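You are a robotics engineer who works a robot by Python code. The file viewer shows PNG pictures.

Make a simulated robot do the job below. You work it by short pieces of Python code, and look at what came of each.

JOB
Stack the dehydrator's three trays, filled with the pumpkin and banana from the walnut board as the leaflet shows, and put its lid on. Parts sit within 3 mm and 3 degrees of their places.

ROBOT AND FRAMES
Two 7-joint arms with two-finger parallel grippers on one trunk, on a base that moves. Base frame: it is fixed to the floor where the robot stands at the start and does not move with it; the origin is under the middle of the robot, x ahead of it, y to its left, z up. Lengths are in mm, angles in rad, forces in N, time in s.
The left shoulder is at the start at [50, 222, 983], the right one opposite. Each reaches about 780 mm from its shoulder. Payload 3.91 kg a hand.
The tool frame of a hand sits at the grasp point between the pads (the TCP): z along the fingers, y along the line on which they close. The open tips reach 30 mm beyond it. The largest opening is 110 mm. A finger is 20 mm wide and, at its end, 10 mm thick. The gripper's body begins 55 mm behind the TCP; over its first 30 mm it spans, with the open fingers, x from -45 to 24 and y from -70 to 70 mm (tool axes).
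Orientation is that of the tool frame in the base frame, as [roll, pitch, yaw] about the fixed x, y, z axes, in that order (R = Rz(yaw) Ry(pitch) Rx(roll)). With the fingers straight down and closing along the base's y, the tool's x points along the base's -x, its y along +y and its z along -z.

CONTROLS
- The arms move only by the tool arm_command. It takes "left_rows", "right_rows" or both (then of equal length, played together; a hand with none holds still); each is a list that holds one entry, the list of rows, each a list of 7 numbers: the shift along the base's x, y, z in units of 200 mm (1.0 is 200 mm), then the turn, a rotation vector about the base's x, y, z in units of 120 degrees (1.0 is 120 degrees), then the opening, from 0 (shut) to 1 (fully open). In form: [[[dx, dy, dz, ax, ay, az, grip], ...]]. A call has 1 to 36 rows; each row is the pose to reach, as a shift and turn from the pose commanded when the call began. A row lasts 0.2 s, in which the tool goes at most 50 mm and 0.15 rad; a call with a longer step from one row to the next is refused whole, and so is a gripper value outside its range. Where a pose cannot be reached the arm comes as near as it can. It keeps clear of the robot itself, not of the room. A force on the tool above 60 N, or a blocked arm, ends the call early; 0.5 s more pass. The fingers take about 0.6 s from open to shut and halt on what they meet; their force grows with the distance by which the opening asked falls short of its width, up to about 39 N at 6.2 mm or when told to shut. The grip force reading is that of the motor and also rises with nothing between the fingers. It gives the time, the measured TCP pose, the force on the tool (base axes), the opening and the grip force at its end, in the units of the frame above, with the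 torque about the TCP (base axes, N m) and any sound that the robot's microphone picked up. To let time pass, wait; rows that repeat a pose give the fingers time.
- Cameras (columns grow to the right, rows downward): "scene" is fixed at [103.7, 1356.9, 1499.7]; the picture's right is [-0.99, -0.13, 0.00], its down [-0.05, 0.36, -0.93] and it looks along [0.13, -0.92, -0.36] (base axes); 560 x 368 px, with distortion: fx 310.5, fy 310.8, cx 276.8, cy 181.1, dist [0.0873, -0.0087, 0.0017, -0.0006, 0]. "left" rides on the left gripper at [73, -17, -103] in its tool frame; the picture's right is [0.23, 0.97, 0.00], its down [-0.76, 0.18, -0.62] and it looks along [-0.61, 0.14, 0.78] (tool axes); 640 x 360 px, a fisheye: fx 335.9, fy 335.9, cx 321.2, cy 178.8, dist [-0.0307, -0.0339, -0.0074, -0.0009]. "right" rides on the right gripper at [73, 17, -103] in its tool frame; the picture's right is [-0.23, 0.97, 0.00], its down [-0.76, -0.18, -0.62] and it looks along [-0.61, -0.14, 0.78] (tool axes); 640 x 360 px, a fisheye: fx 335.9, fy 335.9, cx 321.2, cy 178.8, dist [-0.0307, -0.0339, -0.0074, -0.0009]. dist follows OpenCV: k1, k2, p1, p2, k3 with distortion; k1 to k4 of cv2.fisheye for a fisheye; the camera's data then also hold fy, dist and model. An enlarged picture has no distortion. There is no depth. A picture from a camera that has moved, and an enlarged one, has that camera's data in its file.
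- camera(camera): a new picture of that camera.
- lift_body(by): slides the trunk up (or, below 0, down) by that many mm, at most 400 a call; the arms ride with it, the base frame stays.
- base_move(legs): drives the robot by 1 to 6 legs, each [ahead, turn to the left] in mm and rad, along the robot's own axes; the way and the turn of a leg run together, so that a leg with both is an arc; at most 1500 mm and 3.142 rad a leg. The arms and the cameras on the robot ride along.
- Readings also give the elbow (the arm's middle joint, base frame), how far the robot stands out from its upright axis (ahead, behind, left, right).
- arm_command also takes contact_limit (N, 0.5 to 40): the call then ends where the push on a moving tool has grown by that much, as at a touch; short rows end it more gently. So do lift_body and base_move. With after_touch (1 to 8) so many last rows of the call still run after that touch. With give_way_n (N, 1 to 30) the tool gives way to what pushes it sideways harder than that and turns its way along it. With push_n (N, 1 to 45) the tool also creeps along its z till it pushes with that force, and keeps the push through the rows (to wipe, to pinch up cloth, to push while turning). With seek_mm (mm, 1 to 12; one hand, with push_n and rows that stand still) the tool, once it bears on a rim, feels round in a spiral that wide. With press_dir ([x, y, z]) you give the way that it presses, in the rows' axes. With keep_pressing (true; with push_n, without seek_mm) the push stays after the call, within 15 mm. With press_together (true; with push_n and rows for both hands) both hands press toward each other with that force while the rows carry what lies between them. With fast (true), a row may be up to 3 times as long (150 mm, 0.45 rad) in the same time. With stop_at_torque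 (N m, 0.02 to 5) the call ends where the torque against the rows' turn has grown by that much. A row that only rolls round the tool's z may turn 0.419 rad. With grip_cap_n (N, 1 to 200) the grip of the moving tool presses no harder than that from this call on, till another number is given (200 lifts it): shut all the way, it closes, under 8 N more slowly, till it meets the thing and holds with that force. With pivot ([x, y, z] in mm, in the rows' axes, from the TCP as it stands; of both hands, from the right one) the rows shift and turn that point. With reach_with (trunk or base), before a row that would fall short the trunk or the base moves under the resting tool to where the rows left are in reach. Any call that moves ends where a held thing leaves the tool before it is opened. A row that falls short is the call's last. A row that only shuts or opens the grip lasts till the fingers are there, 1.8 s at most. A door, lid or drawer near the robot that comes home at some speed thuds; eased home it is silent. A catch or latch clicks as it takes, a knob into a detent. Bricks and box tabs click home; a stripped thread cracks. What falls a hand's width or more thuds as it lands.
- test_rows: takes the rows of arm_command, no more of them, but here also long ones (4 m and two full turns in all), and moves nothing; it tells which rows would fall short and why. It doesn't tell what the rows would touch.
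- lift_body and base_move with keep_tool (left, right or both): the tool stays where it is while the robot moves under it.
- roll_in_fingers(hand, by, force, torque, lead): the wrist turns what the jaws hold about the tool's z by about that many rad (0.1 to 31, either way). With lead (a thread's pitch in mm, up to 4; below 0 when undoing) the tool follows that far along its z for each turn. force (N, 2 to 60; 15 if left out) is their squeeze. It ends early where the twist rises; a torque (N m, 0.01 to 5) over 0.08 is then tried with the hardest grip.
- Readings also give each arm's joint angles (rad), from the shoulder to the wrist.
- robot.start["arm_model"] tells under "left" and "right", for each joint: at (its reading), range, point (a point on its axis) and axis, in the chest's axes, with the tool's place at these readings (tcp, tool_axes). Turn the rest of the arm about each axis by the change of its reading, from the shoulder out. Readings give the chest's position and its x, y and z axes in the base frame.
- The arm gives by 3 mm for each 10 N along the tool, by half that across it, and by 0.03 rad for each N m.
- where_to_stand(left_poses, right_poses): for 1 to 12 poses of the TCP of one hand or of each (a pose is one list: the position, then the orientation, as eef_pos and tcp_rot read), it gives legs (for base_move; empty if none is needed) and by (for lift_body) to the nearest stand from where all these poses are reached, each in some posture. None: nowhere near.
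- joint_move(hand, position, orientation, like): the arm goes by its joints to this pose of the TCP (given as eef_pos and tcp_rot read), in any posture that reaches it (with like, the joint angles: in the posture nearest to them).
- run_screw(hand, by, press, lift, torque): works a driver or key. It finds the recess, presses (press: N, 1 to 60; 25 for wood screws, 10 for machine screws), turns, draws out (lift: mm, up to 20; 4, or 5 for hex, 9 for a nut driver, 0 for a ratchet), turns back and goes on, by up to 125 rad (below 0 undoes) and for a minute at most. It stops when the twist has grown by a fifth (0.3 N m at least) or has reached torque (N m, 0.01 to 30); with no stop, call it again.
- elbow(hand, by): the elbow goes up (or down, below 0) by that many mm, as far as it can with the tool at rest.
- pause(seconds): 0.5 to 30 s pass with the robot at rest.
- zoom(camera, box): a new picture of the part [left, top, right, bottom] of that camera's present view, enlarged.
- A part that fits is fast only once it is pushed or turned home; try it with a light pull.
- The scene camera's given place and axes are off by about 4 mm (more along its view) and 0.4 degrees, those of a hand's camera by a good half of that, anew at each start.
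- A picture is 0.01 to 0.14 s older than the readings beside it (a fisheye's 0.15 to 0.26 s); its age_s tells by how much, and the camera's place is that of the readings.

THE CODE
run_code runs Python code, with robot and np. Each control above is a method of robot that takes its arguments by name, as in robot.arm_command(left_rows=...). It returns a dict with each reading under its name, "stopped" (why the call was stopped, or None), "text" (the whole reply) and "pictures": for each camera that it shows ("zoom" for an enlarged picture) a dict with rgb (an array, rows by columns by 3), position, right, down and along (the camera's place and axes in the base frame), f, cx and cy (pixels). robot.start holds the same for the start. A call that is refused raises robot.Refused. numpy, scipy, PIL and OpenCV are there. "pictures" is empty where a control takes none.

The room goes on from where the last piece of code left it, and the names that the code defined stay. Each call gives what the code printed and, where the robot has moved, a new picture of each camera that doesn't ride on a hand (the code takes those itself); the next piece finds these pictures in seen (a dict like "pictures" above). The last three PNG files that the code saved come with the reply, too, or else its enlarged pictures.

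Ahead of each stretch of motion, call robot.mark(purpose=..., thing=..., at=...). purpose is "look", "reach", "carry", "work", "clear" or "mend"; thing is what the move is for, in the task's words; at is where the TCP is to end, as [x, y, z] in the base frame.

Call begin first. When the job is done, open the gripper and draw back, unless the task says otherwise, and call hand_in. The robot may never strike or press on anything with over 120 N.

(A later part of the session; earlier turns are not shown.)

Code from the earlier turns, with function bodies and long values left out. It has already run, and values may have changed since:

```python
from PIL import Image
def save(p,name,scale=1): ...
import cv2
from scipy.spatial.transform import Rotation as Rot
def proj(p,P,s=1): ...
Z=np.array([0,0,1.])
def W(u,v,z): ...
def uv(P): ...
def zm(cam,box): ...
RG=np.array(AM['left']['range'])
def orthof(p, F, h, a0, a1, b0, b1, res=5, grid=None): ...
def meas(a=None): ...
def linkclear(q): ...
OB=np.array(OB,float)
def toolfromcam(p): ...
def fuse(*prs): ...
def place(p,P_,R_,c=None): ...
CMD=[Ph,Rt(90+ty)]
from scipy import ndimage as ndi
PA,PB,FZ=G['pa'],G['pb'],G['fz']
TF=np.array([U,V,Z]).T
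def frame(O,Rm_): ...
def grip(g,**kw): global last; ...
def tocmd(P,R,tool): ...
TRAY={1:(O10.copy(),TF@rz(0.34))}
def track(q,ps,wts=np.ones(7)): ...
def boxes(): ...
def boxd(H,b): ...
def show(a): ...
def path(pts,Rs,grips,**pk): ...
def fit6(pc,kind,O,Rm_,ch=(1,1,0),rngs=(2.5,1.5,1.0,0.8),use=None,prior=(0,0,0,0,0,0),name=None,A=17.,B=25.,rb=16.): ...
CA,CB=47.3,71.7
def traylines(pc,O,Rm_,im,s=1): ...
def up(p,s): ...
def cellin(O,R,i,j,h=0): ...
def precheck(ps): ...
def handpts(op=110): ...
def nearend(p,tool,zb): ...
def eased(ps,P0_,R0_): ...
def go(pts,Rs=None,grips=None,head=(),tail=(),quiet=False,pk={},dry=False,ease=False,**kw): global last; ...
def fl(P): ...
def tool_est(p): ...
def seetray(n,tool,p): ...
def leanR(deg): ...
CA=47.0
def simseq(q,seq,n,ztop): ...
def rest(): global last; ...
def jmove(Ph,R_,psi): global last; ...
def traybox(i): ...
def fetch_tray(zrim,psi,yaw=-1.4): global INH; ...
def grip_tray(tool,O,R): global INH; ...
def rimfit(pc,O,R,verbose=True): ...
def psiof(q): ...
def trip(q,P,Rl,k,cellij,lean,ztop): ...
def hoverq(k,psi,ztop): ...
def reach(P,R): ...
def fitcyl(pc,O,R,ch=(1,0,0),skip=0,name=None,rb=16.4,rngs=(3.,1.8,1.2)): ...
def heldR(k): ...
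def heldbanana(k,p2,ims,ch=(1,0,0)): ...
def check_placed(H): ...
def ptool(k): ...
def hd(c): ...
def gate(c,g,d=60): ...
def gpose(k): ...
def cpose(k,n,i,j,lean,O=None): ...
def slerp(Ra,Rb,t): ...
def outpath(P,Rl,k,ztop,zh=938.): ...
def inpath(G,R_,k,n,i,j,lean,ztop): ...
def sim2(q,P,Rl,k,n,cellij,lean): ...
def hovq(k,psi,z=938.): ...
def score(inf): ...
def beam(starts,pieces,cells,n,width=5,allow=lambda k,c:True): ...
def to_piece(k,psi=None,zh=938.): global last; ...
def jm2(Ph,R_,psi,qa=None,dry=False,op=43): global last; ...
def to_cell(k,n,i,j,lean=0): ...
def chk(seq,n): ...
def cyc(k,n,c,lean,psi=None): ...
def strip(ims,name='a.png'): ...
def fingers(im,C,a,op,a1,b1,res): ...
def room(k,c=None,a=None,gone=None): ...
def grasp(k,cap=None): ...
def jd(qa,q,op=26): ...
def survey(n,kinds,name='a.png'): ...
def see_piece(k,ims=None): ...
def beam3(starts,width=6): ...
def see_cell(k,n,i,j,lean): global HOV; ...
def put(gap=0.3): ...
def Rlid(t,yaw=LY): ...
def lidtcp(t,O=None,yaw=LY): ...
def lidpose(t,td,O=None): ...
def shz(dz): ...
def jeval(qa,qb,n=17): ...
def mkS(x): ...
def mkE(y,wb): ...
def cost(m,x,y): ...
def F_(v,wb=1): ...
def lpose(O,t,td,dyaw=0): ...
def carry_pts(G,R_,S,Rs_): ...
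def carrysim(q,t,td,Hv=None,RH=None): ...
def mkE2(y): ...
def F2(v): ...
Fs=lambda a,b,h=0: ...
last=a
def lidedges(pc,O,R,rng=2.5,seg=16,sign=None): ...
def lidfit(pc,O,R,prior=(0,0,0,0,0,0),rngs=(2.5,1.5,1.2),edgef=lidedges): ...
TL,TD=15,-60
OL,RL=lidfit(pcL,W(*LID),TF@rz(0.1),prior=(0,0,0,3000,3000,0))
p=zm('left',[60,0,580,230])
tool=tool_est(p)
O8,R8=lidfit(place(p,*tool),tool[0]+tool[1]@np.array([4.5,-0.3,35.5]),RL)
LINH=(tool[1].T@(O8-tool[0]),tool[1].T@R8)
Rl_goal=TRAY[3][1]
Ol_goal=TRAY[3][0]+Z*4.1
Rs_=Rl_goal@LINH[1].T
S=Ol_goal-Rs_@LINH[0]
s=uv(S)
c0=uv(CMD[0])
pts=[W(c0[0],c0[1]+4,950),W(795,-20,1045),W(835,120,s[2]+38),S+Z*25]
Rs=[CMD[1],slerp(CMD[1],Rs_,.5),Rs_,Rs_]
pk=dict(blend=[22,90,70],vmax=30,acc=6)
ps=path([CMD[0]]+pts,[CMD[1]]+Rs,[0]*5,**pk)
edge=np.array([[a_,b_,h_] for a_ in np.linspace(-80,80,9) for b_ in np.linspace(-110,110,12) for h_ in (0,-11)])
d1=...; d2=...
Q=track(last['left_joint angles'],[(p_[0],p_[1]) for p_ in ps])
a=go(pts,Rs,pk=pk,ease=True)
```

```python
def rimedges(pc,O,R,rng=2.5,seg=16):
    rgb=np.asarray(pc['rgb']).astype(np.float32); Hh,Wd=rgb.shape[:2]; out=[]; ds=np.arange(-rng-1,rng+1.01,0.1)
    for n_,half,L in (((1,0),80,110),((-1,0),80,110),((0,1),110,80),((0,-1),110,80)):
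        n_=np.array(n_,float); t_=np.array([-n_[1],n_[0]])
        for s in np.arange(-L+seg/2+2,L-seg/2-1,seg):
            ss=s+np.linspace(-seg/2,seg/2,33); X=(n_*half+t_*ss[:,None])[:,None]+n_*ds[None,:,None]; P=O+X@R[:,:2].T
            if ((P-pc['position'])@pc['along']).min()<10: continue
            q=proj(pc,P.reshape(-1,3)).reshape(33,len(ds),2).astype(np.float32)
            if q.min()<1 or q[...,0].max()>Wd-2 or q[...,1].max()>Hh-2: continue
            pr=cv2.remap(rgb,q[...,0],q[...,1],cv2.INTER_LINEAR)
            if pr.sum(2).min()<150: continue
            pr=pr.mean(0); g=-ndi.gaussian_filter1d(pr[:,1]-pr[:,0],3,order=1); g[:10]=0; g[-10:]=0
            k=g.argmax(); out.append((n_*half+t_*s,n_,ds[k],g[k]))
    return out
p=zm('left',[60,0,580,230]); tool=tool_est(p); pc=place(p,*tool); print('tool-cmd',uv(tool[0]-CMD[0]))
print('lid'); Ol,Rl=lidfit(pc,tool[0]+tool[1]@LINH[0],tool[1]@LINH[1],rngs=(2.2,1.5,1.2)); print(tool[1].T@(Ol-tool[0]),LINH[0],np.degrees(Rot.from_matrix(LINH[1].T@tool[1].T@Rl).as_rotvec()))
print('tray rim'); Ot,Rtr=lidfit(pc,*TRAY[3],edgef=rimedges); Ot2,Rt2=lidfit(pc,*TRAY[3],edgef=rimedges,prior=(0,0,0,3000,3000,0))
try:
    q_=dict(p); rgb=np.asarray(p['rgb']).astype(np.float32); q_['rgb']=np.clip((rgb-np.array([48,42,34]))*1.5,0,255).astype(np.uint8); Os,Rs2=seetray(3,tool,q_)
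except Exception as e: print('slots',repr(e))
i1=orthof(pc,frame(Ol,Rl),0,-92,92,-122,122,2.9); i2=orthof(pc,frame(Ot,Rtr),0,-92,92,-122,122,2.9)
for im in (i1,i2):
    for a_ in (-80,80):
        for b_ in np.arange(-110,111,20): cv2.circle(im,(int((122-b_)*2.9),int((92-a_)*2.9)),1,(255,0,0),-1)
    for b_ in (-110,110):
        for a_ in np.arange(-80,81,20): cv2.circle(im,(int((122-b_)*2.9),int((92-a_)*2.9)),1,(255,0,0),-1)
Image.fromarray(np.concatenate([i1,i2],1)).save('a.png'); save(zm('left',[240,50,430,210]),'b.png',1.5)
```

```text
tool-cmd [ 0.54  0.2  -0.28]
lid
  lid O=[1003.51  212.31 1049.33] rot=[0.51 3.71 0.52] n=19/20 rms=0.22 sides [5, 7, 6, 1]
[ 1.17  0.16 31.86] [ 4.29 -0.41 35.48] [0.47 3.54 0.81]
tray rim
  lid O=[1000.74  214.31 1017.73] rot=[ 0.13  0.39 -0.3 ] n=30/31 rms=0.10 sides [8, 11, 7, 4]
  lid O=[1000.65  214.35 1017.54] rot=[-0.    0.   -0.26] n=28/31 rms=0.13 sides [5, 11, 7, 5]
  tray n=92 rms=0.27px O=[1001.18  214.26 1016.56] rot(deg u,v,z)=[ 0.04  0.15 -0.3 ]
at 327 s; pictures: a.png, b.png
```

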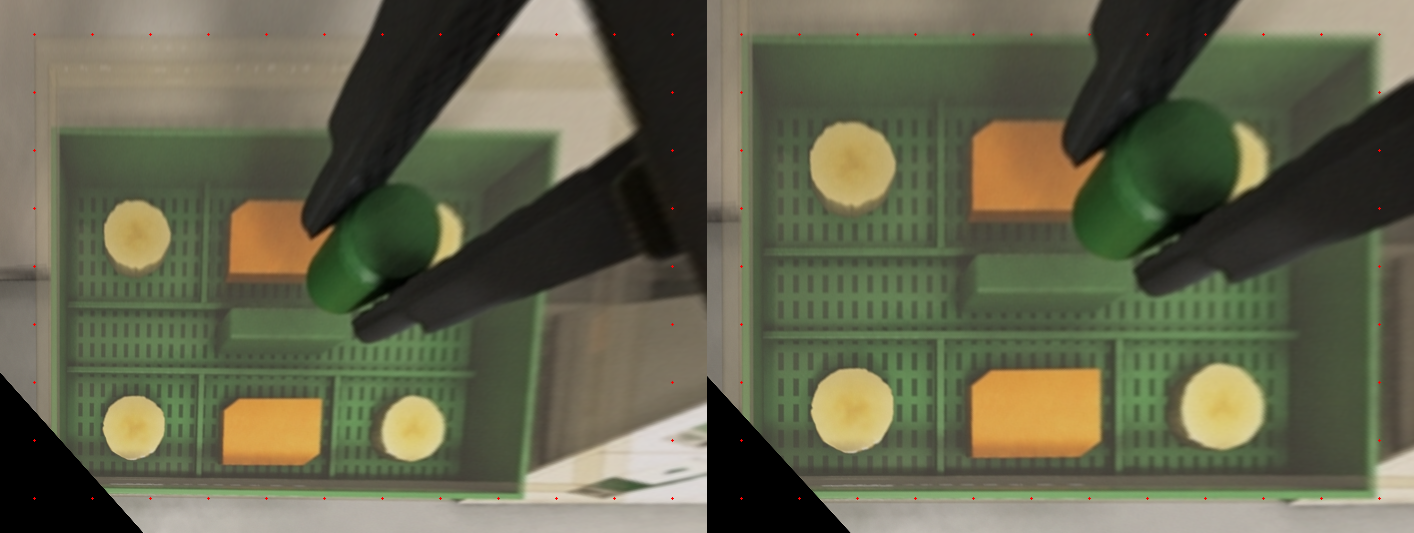

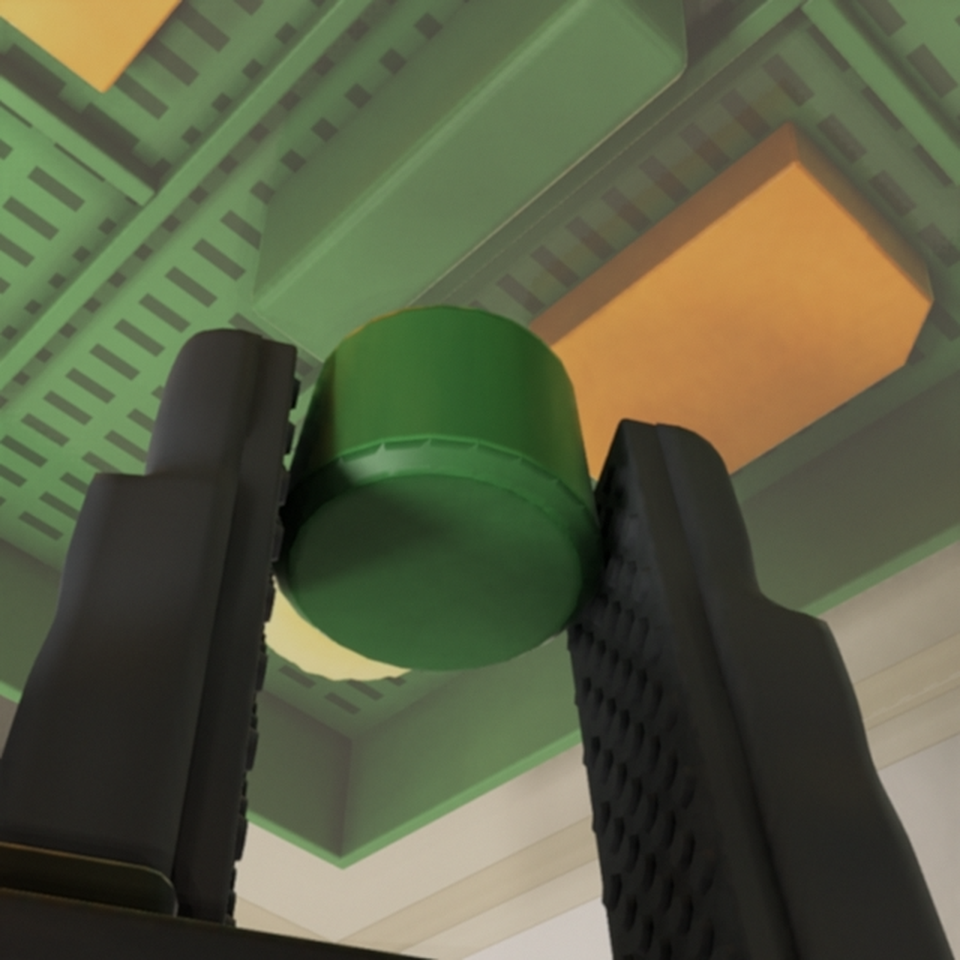

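```python
Ol,Rl=tool[0]+tool[1]@LINH[0],tool[1]@LINH[1]; print(uv(Ol),np.degrees(Rot.from_matrix(TF.T@Rl).as_rotvec()))
E=lidedges(pc,Ol,Rl,1.6)
for n in ((1,0),(-1,0),(0,1),(0,-1)): print(n,[(int(e[0]@[-n[1],n[0]]),round(float(e[2]),1),round(float(e[3]*1000),1)) for e in E if e[1]@n>0.5])
im=orthof(pc,frame(Ol,Rl),0,-92,92,-122,122,5.5); im=np.clip((im.astype(np.float32)-70)*2,0,255).astype(np.uint8)
for a_ in (-80,80):
    for b_ in np.arange(-110,111,20): cv2.circle(im,(int((122-b_)*5.5),int((92-a_)*5.5)),1,(255,0,0),-1)
for b_ in (-110,110):
    for a_ in np.arange(-80,81,20): cv2.circle(im,(int((122-b_)*5.5),int((92-a_)*5.5)),1,(255,0,0),-1)
Image.fromarray(im).save('a.png')
E=rimedges(pc,Os,Rs2,2)
for n in ((1,0),(-1,0),(0,1),(0,-1)): print('rim',n,[round(float(e[2]),1) for e in E if e[1]@n>0.5])
```

```text
[1002.03  213.82 1045.01] [ 0.03  0.17 -0.29]
(1, 0) [(-100, -1.1, 0.7), (-68, 0.6, 2.7), (-20, 1.6, 0.2), (12, 0.8, 1.5), (28, 1.1, 1.2), (44, 0.6, 1.7), (60, 0.3, 3.3), (76, 0.2, 3.4), (92, 0.5, 2.1)]
(-1, 0) [(-68, 0.0, 11.0), (-52, 0.0, 11.8), (-36, -0.1, 11.3), (-20, -0.1, 10.7), (-4, -0.1, 11.2), (12, -1.4, 12.0), (28, -1.4, 10.9), (60, -1.4, 18.8), (92, 1.0, 3.9)]
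(0, 1) [(-70, 0.1, 6.8), (-54, 0.0, 7.2), (-38, -0.1, 7.4), (-22, -0.1, 8.7), (10, -0.1, 7.8), (26, -0.2, 10.1)]
(0, -1) [(-38, -0.4, 1.6), (-22, 0.7, 1.1), (42, 1.6, 1.3), (58, -1.6, 0.4)]
rim (1, 0) [0.0, 0.2, 0.2, 0.8, 0.6, 0.5, 0.4, 0.5, 0.6]
rim (-1, 0) [0.6, 0.6, 0.6, 0.6, 0.5, 0.6, 0.5, 0.6, 0.5, 0.6, 0.5]
rim (0, 1) [0.4, 0.4, 0.4, 0.4, 0.4, 0.3, 0.3]
rim (0, -1) [1.0, 1.3, 1.5, 1.6, 1.6]
at 327 s; pictures: a.png
```

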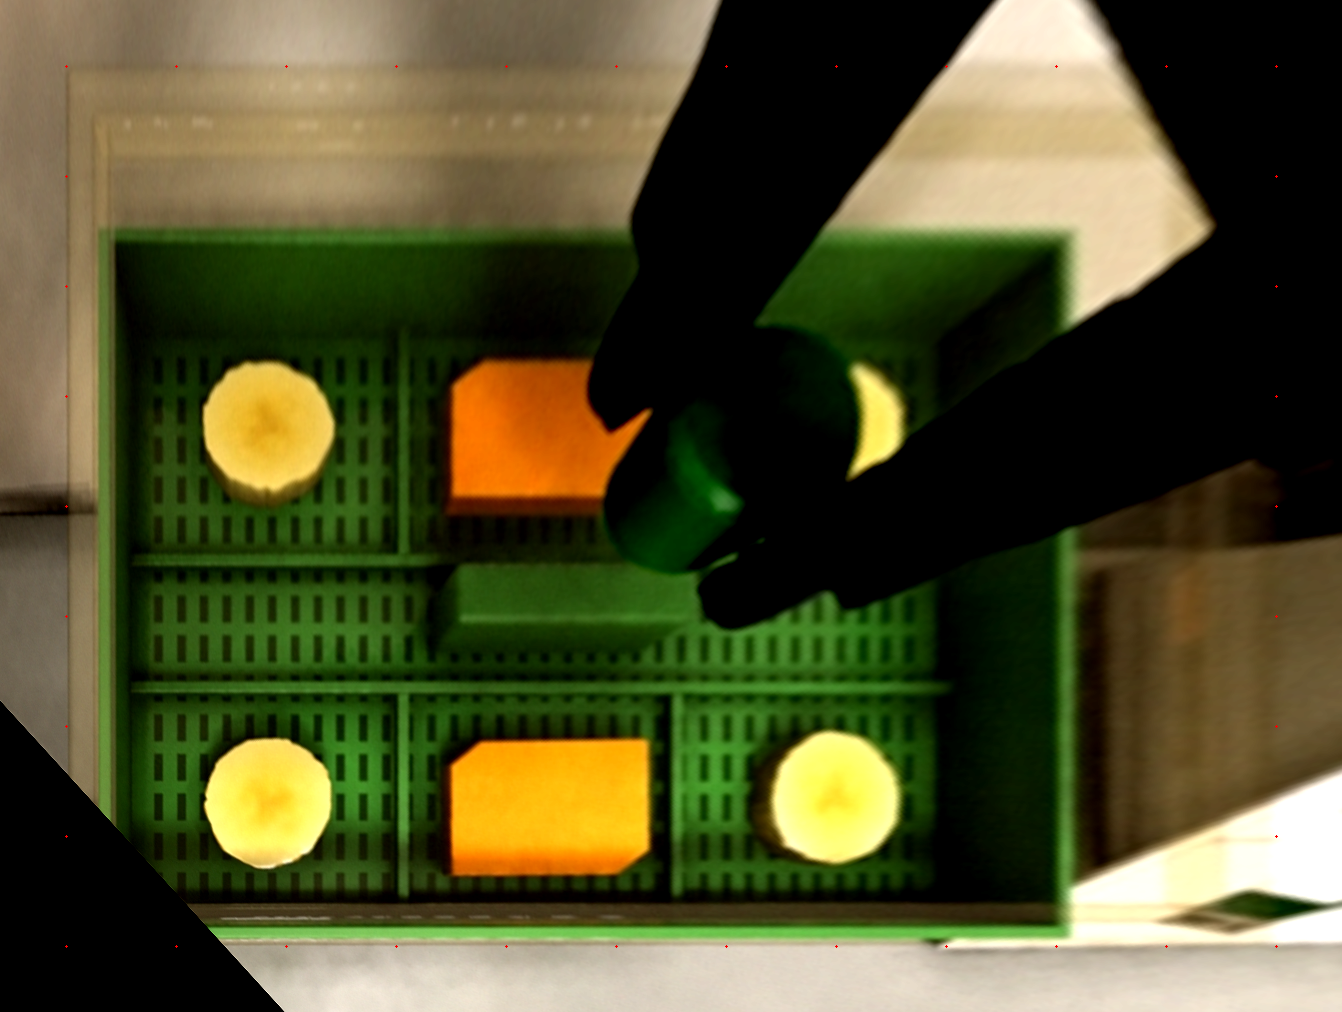

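```python
Ogoal=Os+Rs2@np.array([-0.2,0.1,4.0]); Rreal=Rs2@LINH[1].T; Preal=Ogoal-Rreal@LINH[0]; Pc,Rcm=tocmd(Preal,Rreal,tool); print(uv(Pc))
a=go([Pc+Z*15,Pc-Z*3],[Rcm,Rcm],pk=dict(blend=3,vmax=3.5,acc=3),contact_limit=4)
print(a['left_moment'])
save(zm('scene',[112,142,176,186]),'a.png',2)
p=zm('left',[60,0,580,230]); t2=fuse(toolfromcam(p),meas())
q_=dict(p); rgb=np.asarray(p['rgb']).astype(np.float32); q_['rgb']=np.clip((rgb-np.array([48,42,34]))*1.5,0,255).astype(np.uint8); O9,R9=seetray(3,t2,q_)
print('lid in tray',R9.T@(t2[0]+t2[1]@LINH[0]-O9),np.degrees(Rot.from_matrix(R9.T@t2[1]@LINH[1]).as_rotvec()))
save(zm('left',[240,50,430,210]),'b.png',1.5)
```

```text
[ 998.02  218.85 1056.19]
  rows 10 j6 margin 0.36 links 85 hand wall 62
t=330.0 stop=stopped in row 10 (left hand): the force on the tool changed by as much as was asked; the commanded pose now lies on the row's line, as far along as the tool got tcp=[ 997.15  218.48 1056.3 ] yaw=-60.61 lean=[  7.88 -13.1 ] F=[ 0.63 -0.01 -0.4 ] open=29.4 gf=7.6 q=[ 1.24  2.09 -1.07  1.2   1.76 -1.59 -0.47] el=[ 727.  396. 1162.] cz=1112.7
[-0.02, -0.02, 0.04]
  tray n=85 rms=0.30px O=[1001.45  214.01 1016.43] rot(deg u,v,z)=[ 0.12  0.19 -0.35]
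lid in tray [-0.85  0.71  4.64] [-0.1  -0.1   0.04]
at 330 s; pictures: scene, a.png, b.png
```

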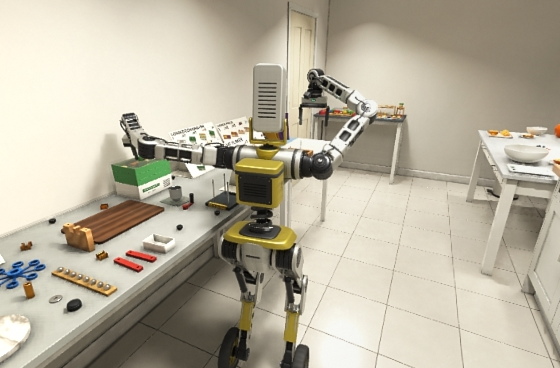

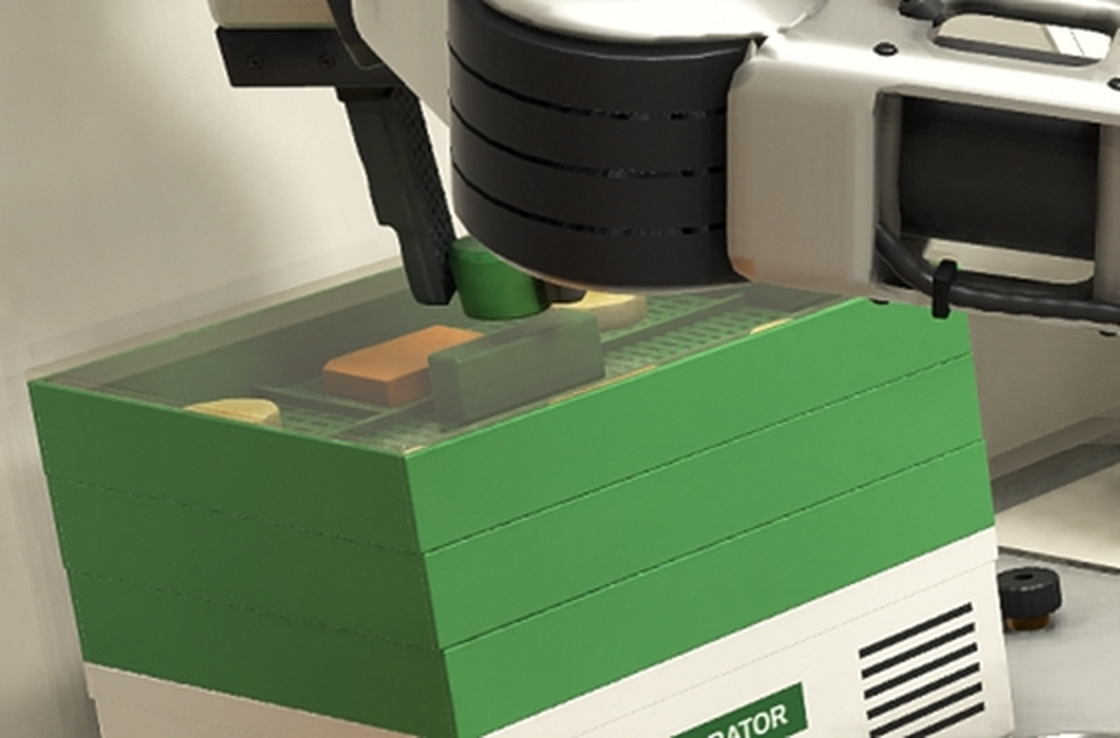

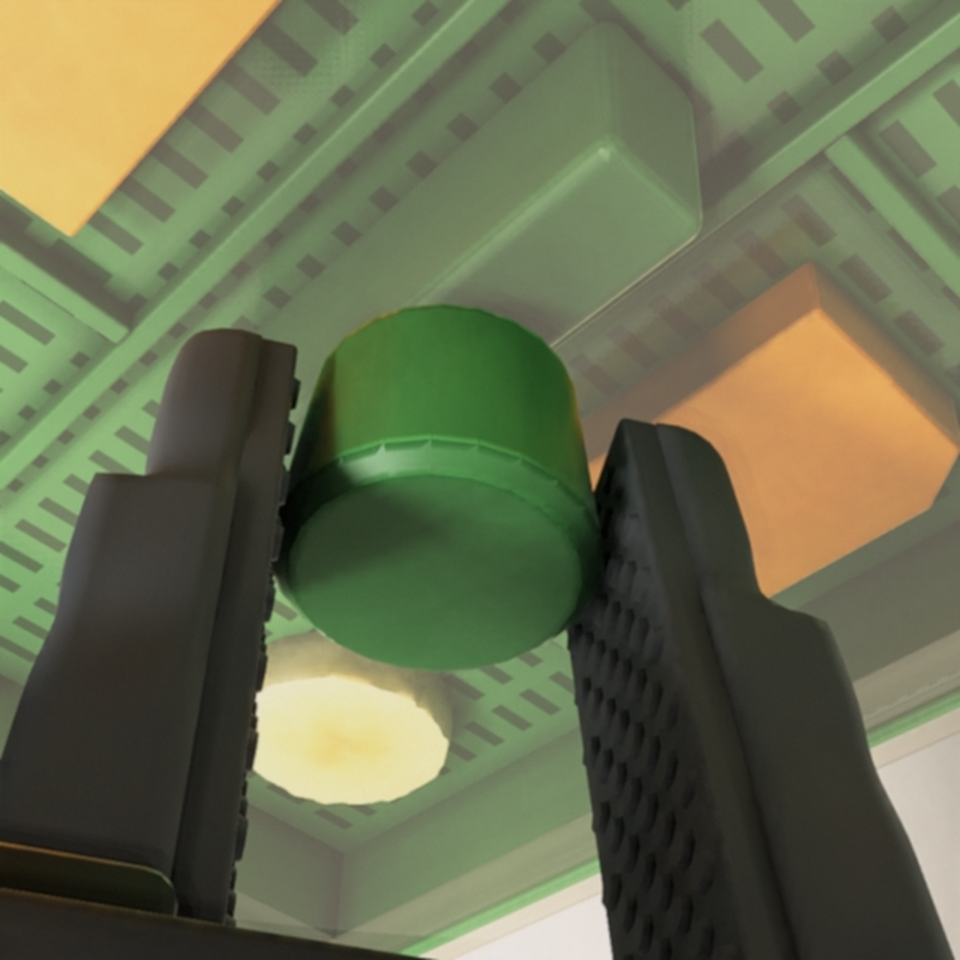

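```python
pS_=robot.camera(camera='scene')['pictures']['scene']; ims=[]
for a_,b_ in ((-80,110),(80,110)):
    c=proj(pS_,np.array([TRAY[3][0]+TRAY[3][1]@np.array([a_,b_,0])]))[0]
    z=zm('scene',[c[0]-5,c[1]-4,c[0]+5,c[1]+3]); ims.append(np.asarray(z['rgb']).astype(np.uint8))
    print(proj(z,np.array([TRAY[3][0]+TRAY[3][1]@np.array([a_,b_,h_]) for h_ in (0,4)])))
strip(ims)
pz=zm('left',[470,20,620,150]); save(pz,'b.png',1.3); pz=zm('left',[90,60,220,190]); save(pz,'c.png',1.3)
```

```text
[[285.35 185.27]
 [283.19 172.7 ]]
[[286.01 192.4 ]
 [283.61 180.28]]
at 330 s; pictures: a.png, b.png, c.png
```

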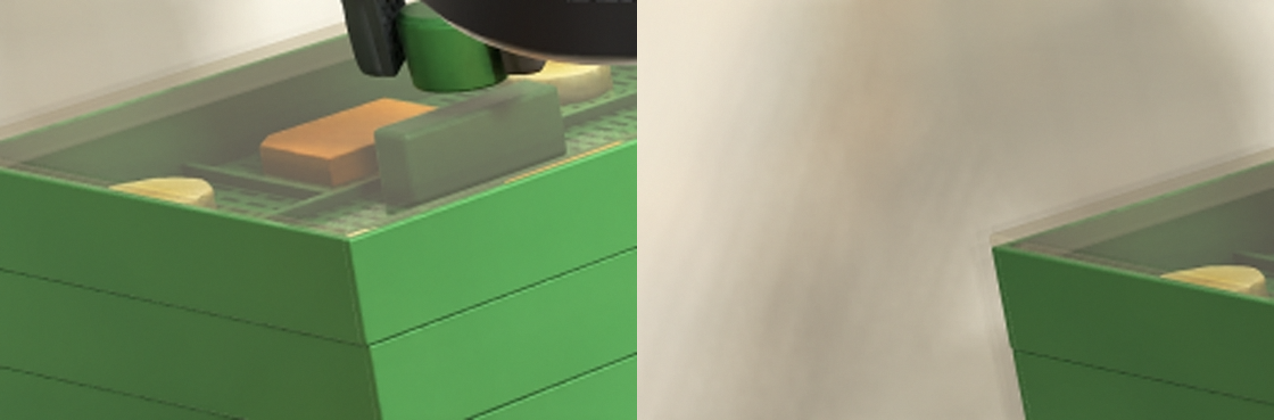

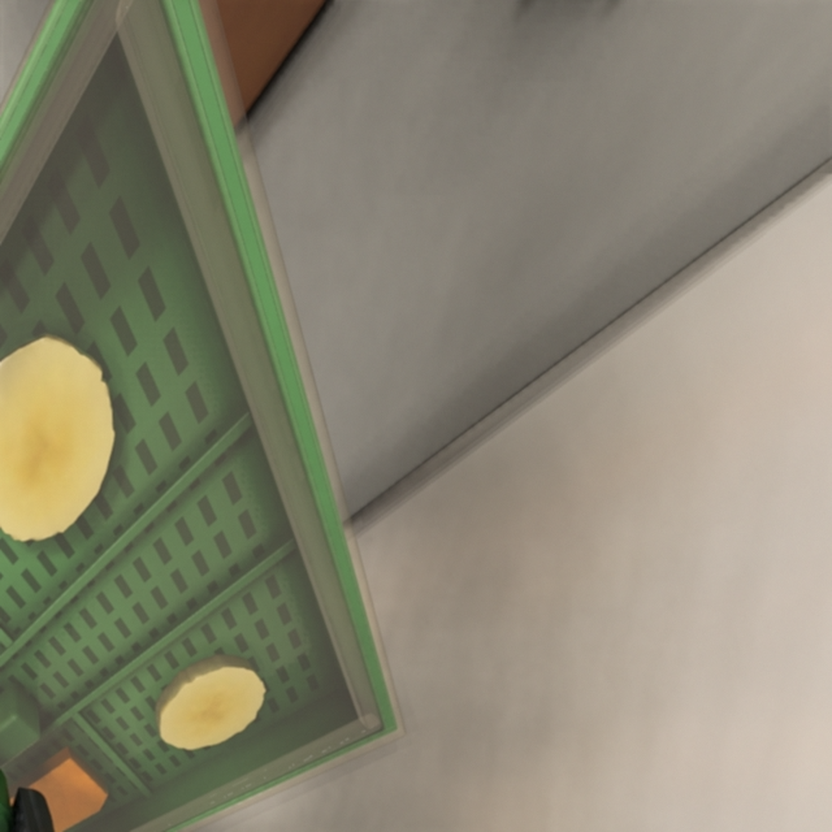

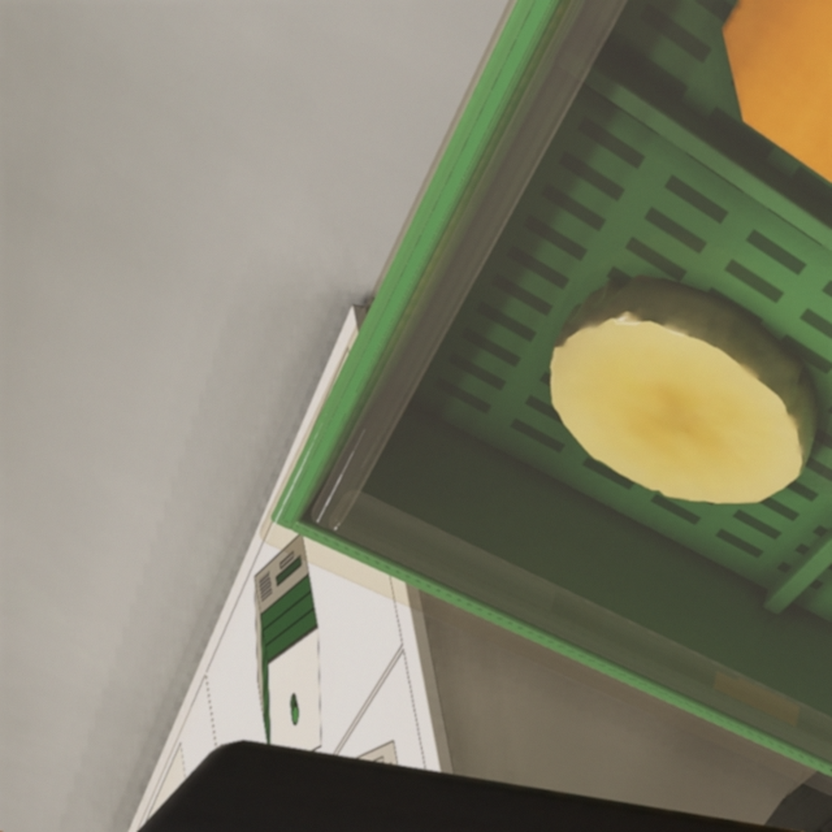

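```python
CMD[:]=[Pc.copy(),Rcm.copy()]
robot.mark(purpose='work',thing='lid',at=fl(Pc))
a=go([Pc-Z*9],pk=dict(vmax=3,acc=3),contact_limit=9)
print(a['text'][-400:])
p=zm('left',[60,0,580,230]); t2=fuse(toolfromcam(p),meas())
q_=dict(p); rgb=np.asarray(p['rgb']).astype(np.float32); q_['rgb']=np.clip((rgb-np.array([48,42,34]))*1.5,0,255).astype(np.uint8); O9,R9=seetray(3,t2,q_)
print('lid in tray',R9.T@(t2[0]+t2[1]@LINH[0]-O9),np.degrees(Rot.from_matrix(R9.T@t2[1]@LINH[1]).as_rotvec()))
save(zm('left',[240,50,430,210]),'b.png',1.2)
```

```text
rows 5 j6 margin 0.43 links 85 hand wall 63
t=331.3 stop=stopped in row 4 (left hand): the force on the tool changed by as much as was asked; the commanded pose now lies on the row's line, as far along as the tool got tcp=[ 996.92  218.52 1055.3 ] yaw=-60.61 lean=[  7.82 -13.01] F=[ 1.08  0.24 -1.5 ] open=29.4 gf=7.8 q=[ 1.24  2.09 -1.07  1.2   1.76 -1.58 -0.47] el=[ 727.  396. 1162.] cz=1112.6
up): [-355.0, 127.0]
robot x, y, heading: [318.6, 159.3, -1.725]
stands out: [359.0, 293.0, 784.0, 433.0]
chest position: [318.1, 158.5, 1112.6]
chest axes: [[-0.1531, -0.9882, 0.0], [0.9882, -0.1531, 0.0], [0.0, 0.0, 1.0]]
stops so far: 1
stopped in row 4 (left hand): the force on the tool changed by as much as was asked; the commanded pose now lies on the row's line, as far along as the tool got
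  tray n=85 rms=0.27px O=[1000.75  213.89 1016.03] rot(deg u,v,z)=[ 0.14  0.15 -0.31]
lid in tray [-0.43  0.6   3.77] [-0.04  0.    0.04]
at 331 s; pictures: scene, b.png
```

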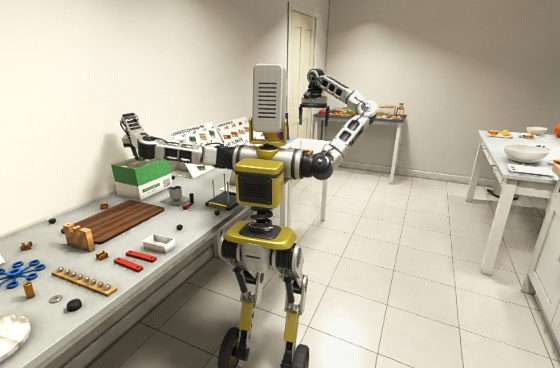

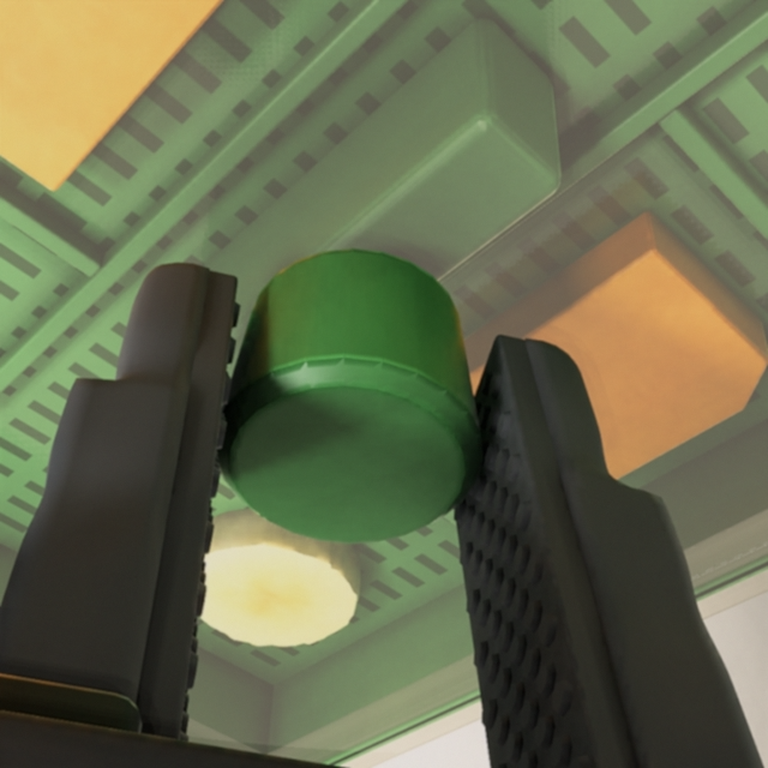

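```python
CMD[:]=[Pc-Z*0.8,Rcm.copy()]; qa=np.array(last['left_joint angles']); best=None
for e_ in ((900,200,1130),(920,240,1140),(880,160,1130),(940,280,1140),(900,260,1130)):
    ps=path([CMD[0],CMD[0]+Z*45,W(*e_)],[CMD[1]]*3,[52]*3,blend=18,vmax=30,acc=10); Q=track(qa,[(x[0],x[1]) for x in ps]); mg=np.minimum(Q-RG[:,0],RG[:,1]-Q).min(0); print(e_,Q[-1],mg.min().round(2),mg.argmin()+1,np.round(linkclear(Q[-1])[1]))
End=W(900,200,1130)
robot.mark(purpose='clear',thing='lid',at=fl(End))
a=grip(52)
if a['left_opening']<40: rest()
a=go([CMD[0]+Z*45,End],pk=dict(blend=18,vmax=30,acc=10),ease=True); assert not a['stopped']
save(zm('scene',[104,136,186,204]),'a.png',2); save(robot.camera(camera='left')['pictures']['left'],'b.png',2)
save(zm('scene',[0,110,300,330]),'c.png',2)
```

```text
(900, 200, 1130) [ 1.24  2.25 -0.84  1.59  1.85 -1.75 -0.16] 0.26 6 [ 696.  431. 1184.]
(920, 240, 1140) [ 1.23  2.28 -0.84  1.46  1.84 -1.79 -0.31] 0.21 6 [ 690.  436. 1186.]
(880, 160, 1130) [ 1.2   2.19 -0.79  1.67  1.85 -1.74 -0.01] 0.27 6 [ 707.  417. 1186.]
(940, 280, 1140) [ 1.24  2.29 -0.86  1.32  1.81 -1.81 -0.46] 0.2 6 [ 687.  439. 1187.]
(900, 260, 1130) [ 1.3   2.37 -0.9   1.56  1.86 -1.78 -0.31] 0.2 2 [ 669.  457. 1179.]
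t=331.9 stop=None tcp=[ 997.05  218.45 1055.3 ] yaw=-60.61 lean=[  7.82 -13.01] F=[ 0.28 -0.22  0.5 ] open=52.2 gf=0.1 q=[ 1.24  2.09 -1.07  1.2   1.76 -1.58 -0.47] el=[ 727.  396. 1162.] cz=1112.7
  rows 10 j6 margin 0.26 links 85 hand wall 63
t=334.0 stop=None tcp=[ 901.03  200.22 1130.4 ] yaw=-60.61 lean=[  7.82 -13.01] F=[-0.28  0.22 -0.4 ] open=52.2 gf=0.0 q=[ 1.23  2.24 -0.84  1.58  1.84 -1.76 -0.16] el=[ 699.  428. 1182.] cz=1112.7
at 334 s; pictures: scene, a.png, b.png, c.png
```

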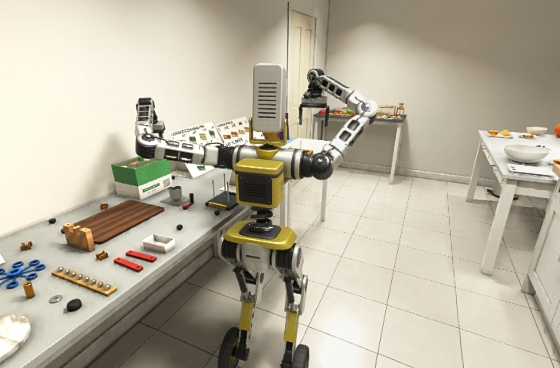

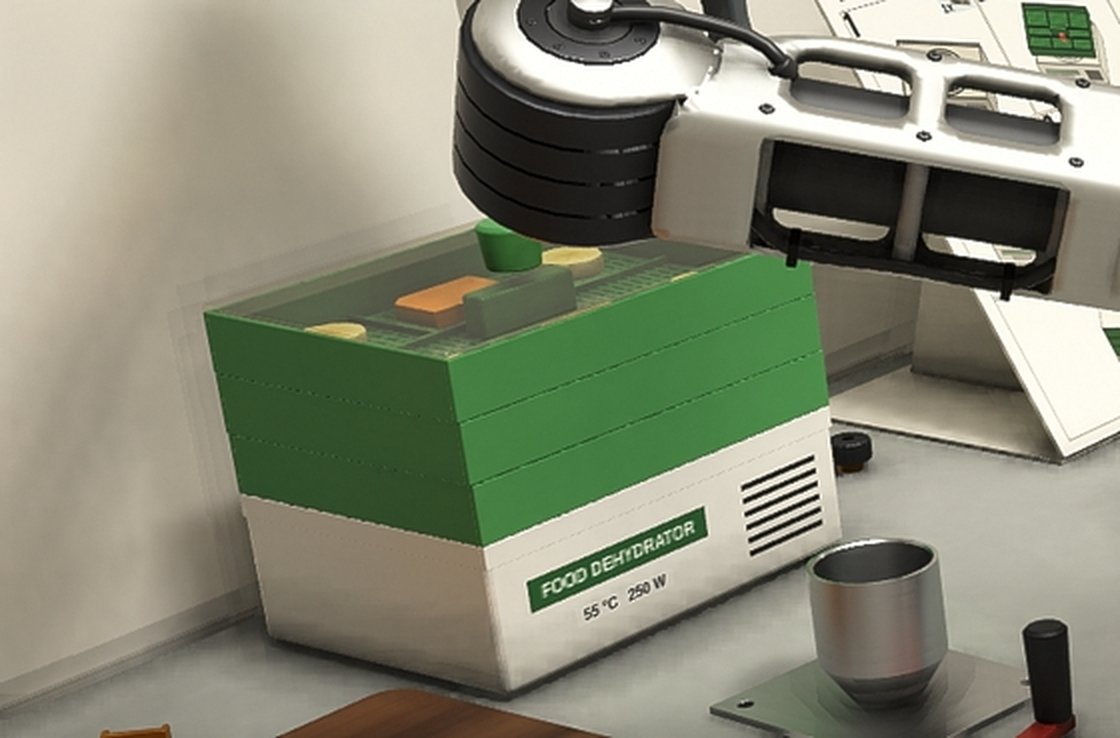

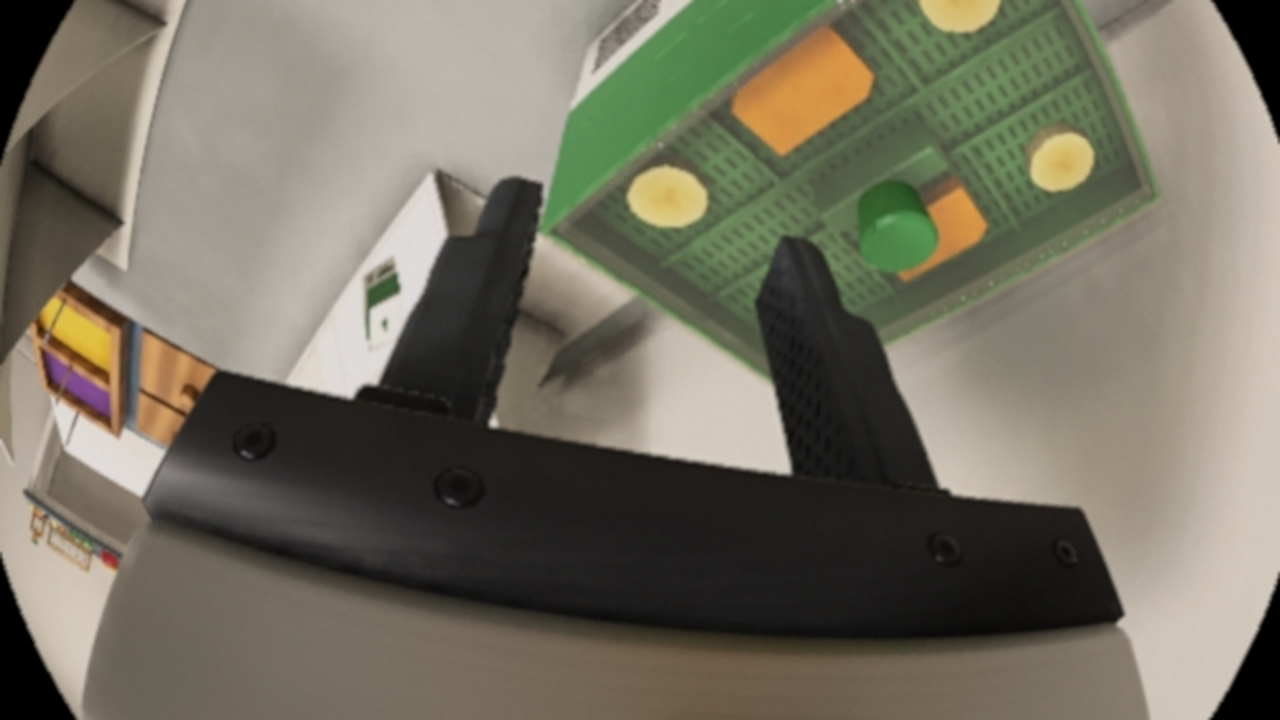

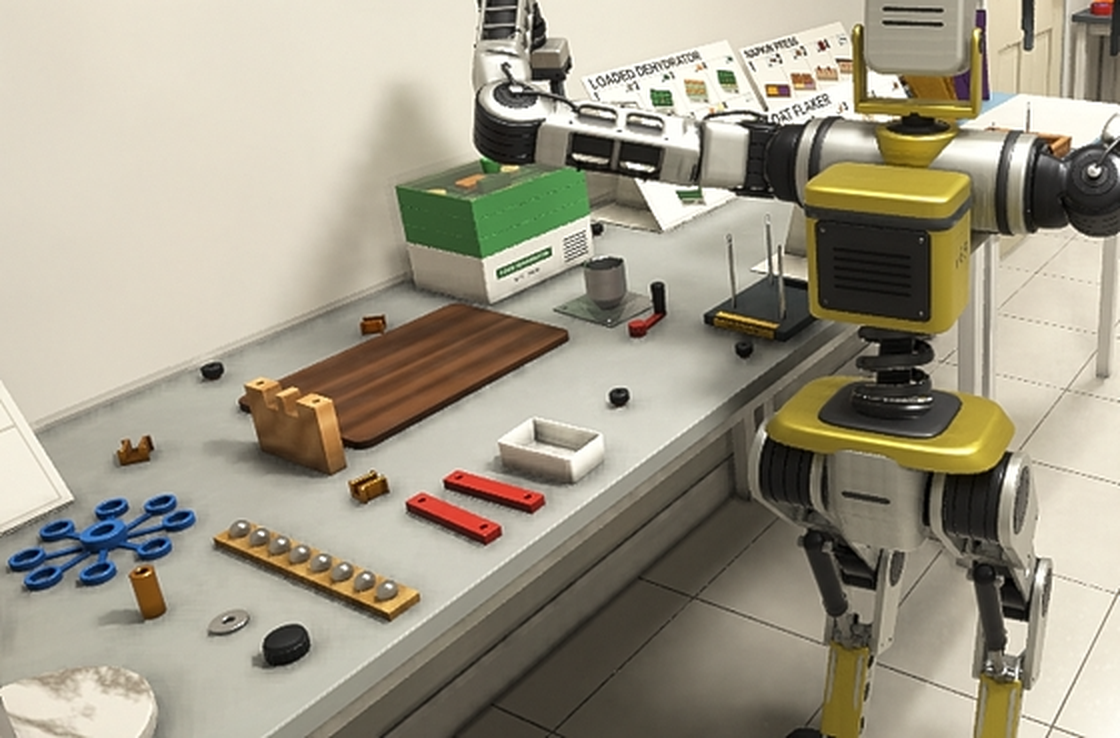

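```python
p=zm('left',[250,0,600,210]); tool=tool_est(p); pc=place(p,*tool)
q_=dict(p); rgb=np.asarray(p['rgb']).astype(np.float32); q_['rgb']=np.clip((rgb-np.array([48,42,34]))*1.5,0,255).astype(np.uint8); O,R=seetray(3,tool,q_)
for (i,j),kd in {(-1,0):'P',(-1,-1):'B',(1,1):'B',(-1,1):'B'}.items():
    t=0
    if kd=='P': C=cellin(O,R,i,j,8.3); O_,Rp,inf=fit6(pc,'P',C,R,ch=(2,0,-1),prior=(0,0,100,3000,3000,0)); t=np.degrees(Rot.from_matrix(R.T@Rp).as_rotvec()[2])
    else: C=cellin(O,R,i,j,0); O_,inf=fitcyl(pc,C,R)
    e=R.T@(O_-C); print(f"  cell {i},{j} {kd}: a={e[0]:.2f} b={e[1]:.2f} turn={t:.2f}",inf)
im=orthof(pc,frame(O,R),4,-92,92,-122,122,4.5)
for a_ in (-80,80):
    for b_ in np.arange(-110,111,10): cv2.circle(im,(int((122-b_)*4.5),int((92-a_)*4.5)),1,(255,0,0),-1)
for b_ in (-110,110):
    for a_ in np.arange(-80,81,10): cv2.circle(im,(int((122-b_)*4.5),int((92-a_)*4.5)),1,(255,0,0),-1)
cv2.circle(im,(int(122*4.5),int(92*4.5)),int(12*4.5),(255,0,0),1)
Image.fromarray(im).save('a.png')
s0=np.asarray(robot.start['pictures']['scene']['rgb']).astype(np.uint8); s1=np.asarray(robot.camera(camera='scene')['pictures']['scene']['rgb']).astype(np.uint8)
Image.fromarray(np.concatenate([s0[110:368,0:280],s1[110:368,0:280]],1)).resize((1400,645),Image.LANCZOS).save('b.png')
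```

```text
tray n=104 rms=0.16px O=[1001.65  213.93 1016.31] rot(deg u,v,z)=[ 0.12  0.13 -0.37]
  cell -1,0 P: a=-1.55 b=-0.16 turn=0.59 n=64/64 rms=0.09
  cell -1,-1 B: a=2.88 b=-2.95 turn=0.00 r=14.74 n=50/72 rms=0.62
  cell 1,1 B: a=2.00 b=-0.05 turn=0.00 r=16.22 n=54/61 rms=0.47
  cell -1,1 B: a=1.68 b=-0.15 turn=0.00 r=15.18 n=63/72 rms=0.49
at 334 s; pictures: a.png, b.png
```

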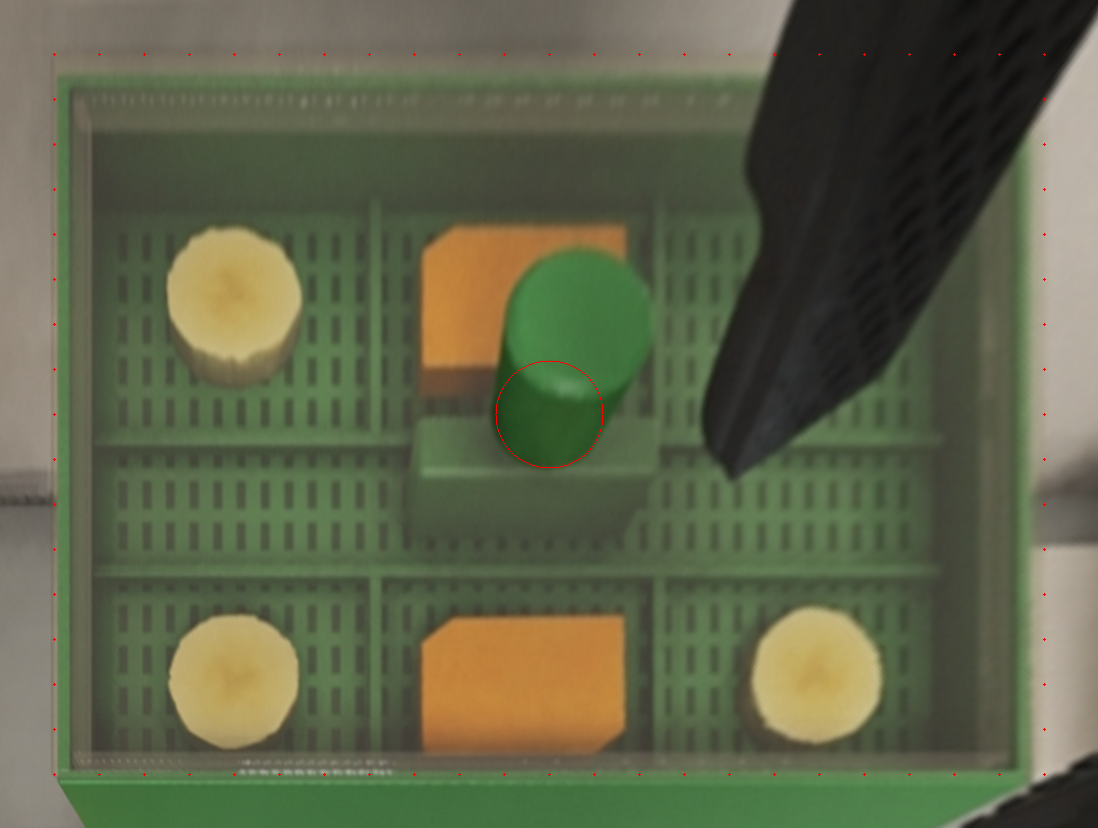

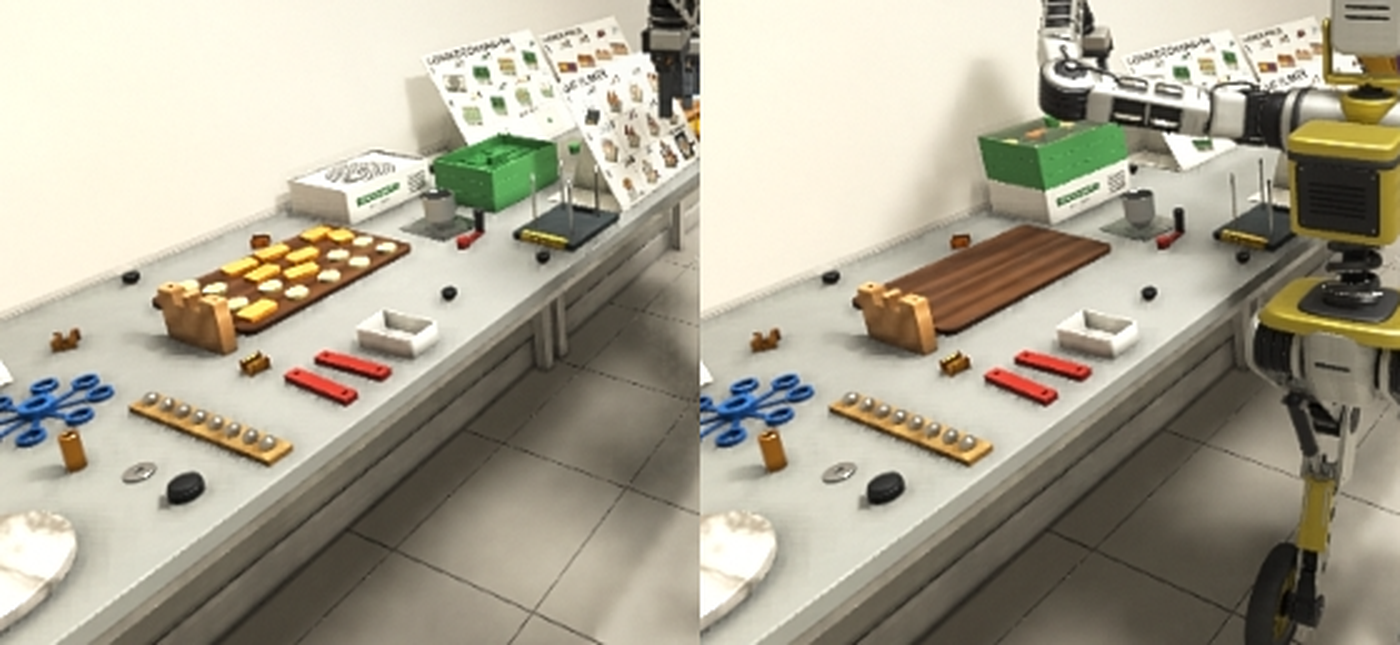

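```python
im=orthof(pc,frame(O,R),FZ+8,-90,90,-120,120,5); f_=im.astype(np.float32)
mask=(f_[...,0]>160)&(f_[...,1]>150)&(f_[...,0]-f_[...,2]>35); lab,n=ndi.label(ndi.binary_opening(mask,iterations=3))
for k in range(1,n+1):
    m=lab==k; A=m.sum()/25
    if A>500:
        cy,cx=ndi.center_of_mass(m); a_,b_=90-(cy+.5)/5,120-(cx+.5)/5; print('slice',round(a_-np.sign(a_)*CA,2),round(b_-np.round(b_/CB)*CB,2),'at',round(a_),round(b_),'dia',round(2*np.sqrt(A/np.pi),1))
for i in (-1,1):
    for j in (-1,0,1): cv2.drawMarker(im,(int((120-j*CB)*5),int((90-i*CA)*5)),(255,0,0),cv2.MARKER_CROSS,20,1)
Image.fromarray(im).save('a.png')
```

```text
slice 1.22 -0.24 at 48 71 dia 32.1
slice 1.05 -1.04 at -46 -73 dia 31.8
slice 0.36 -0.45 at -47 71 dia 31.3
at 334 s; pictures: a.png
```

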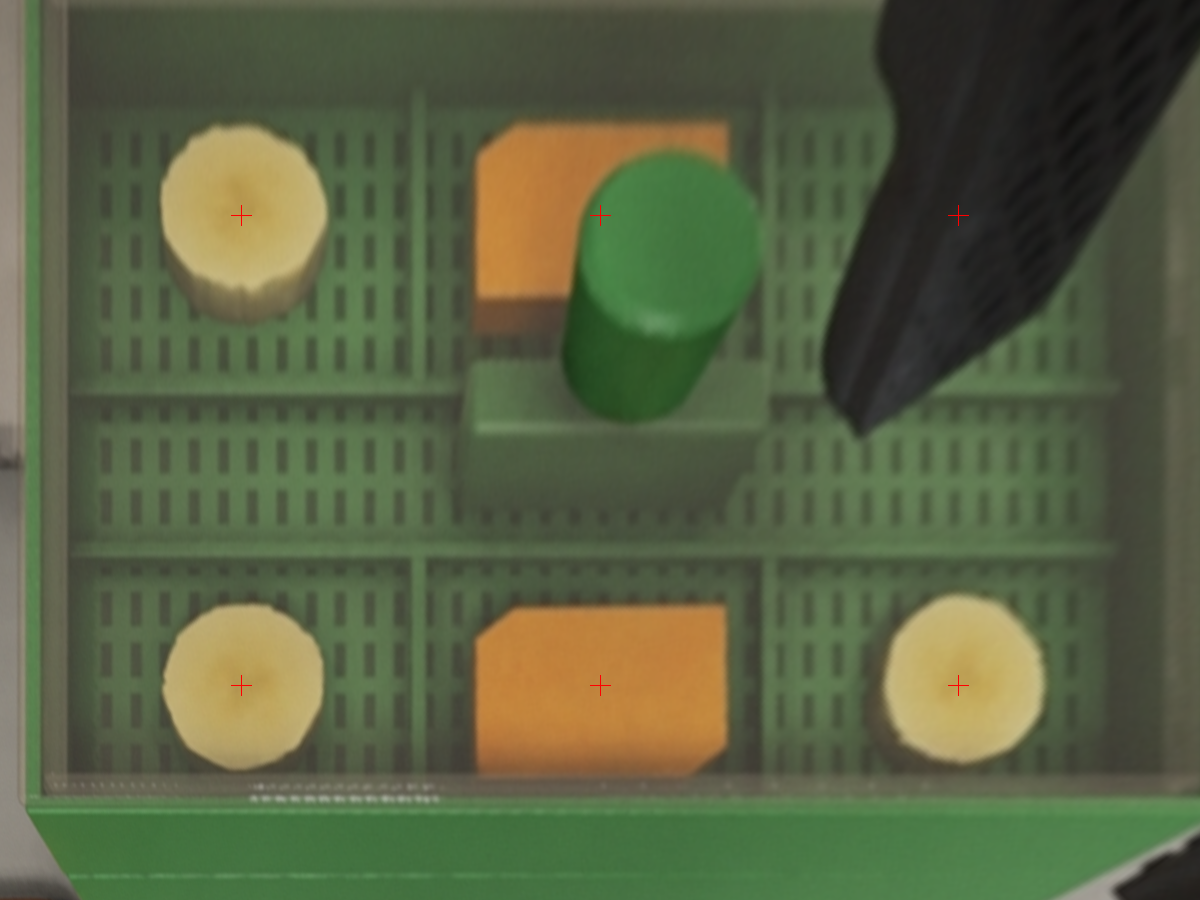

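Request:
hand_in()

```text
Handed in.
```

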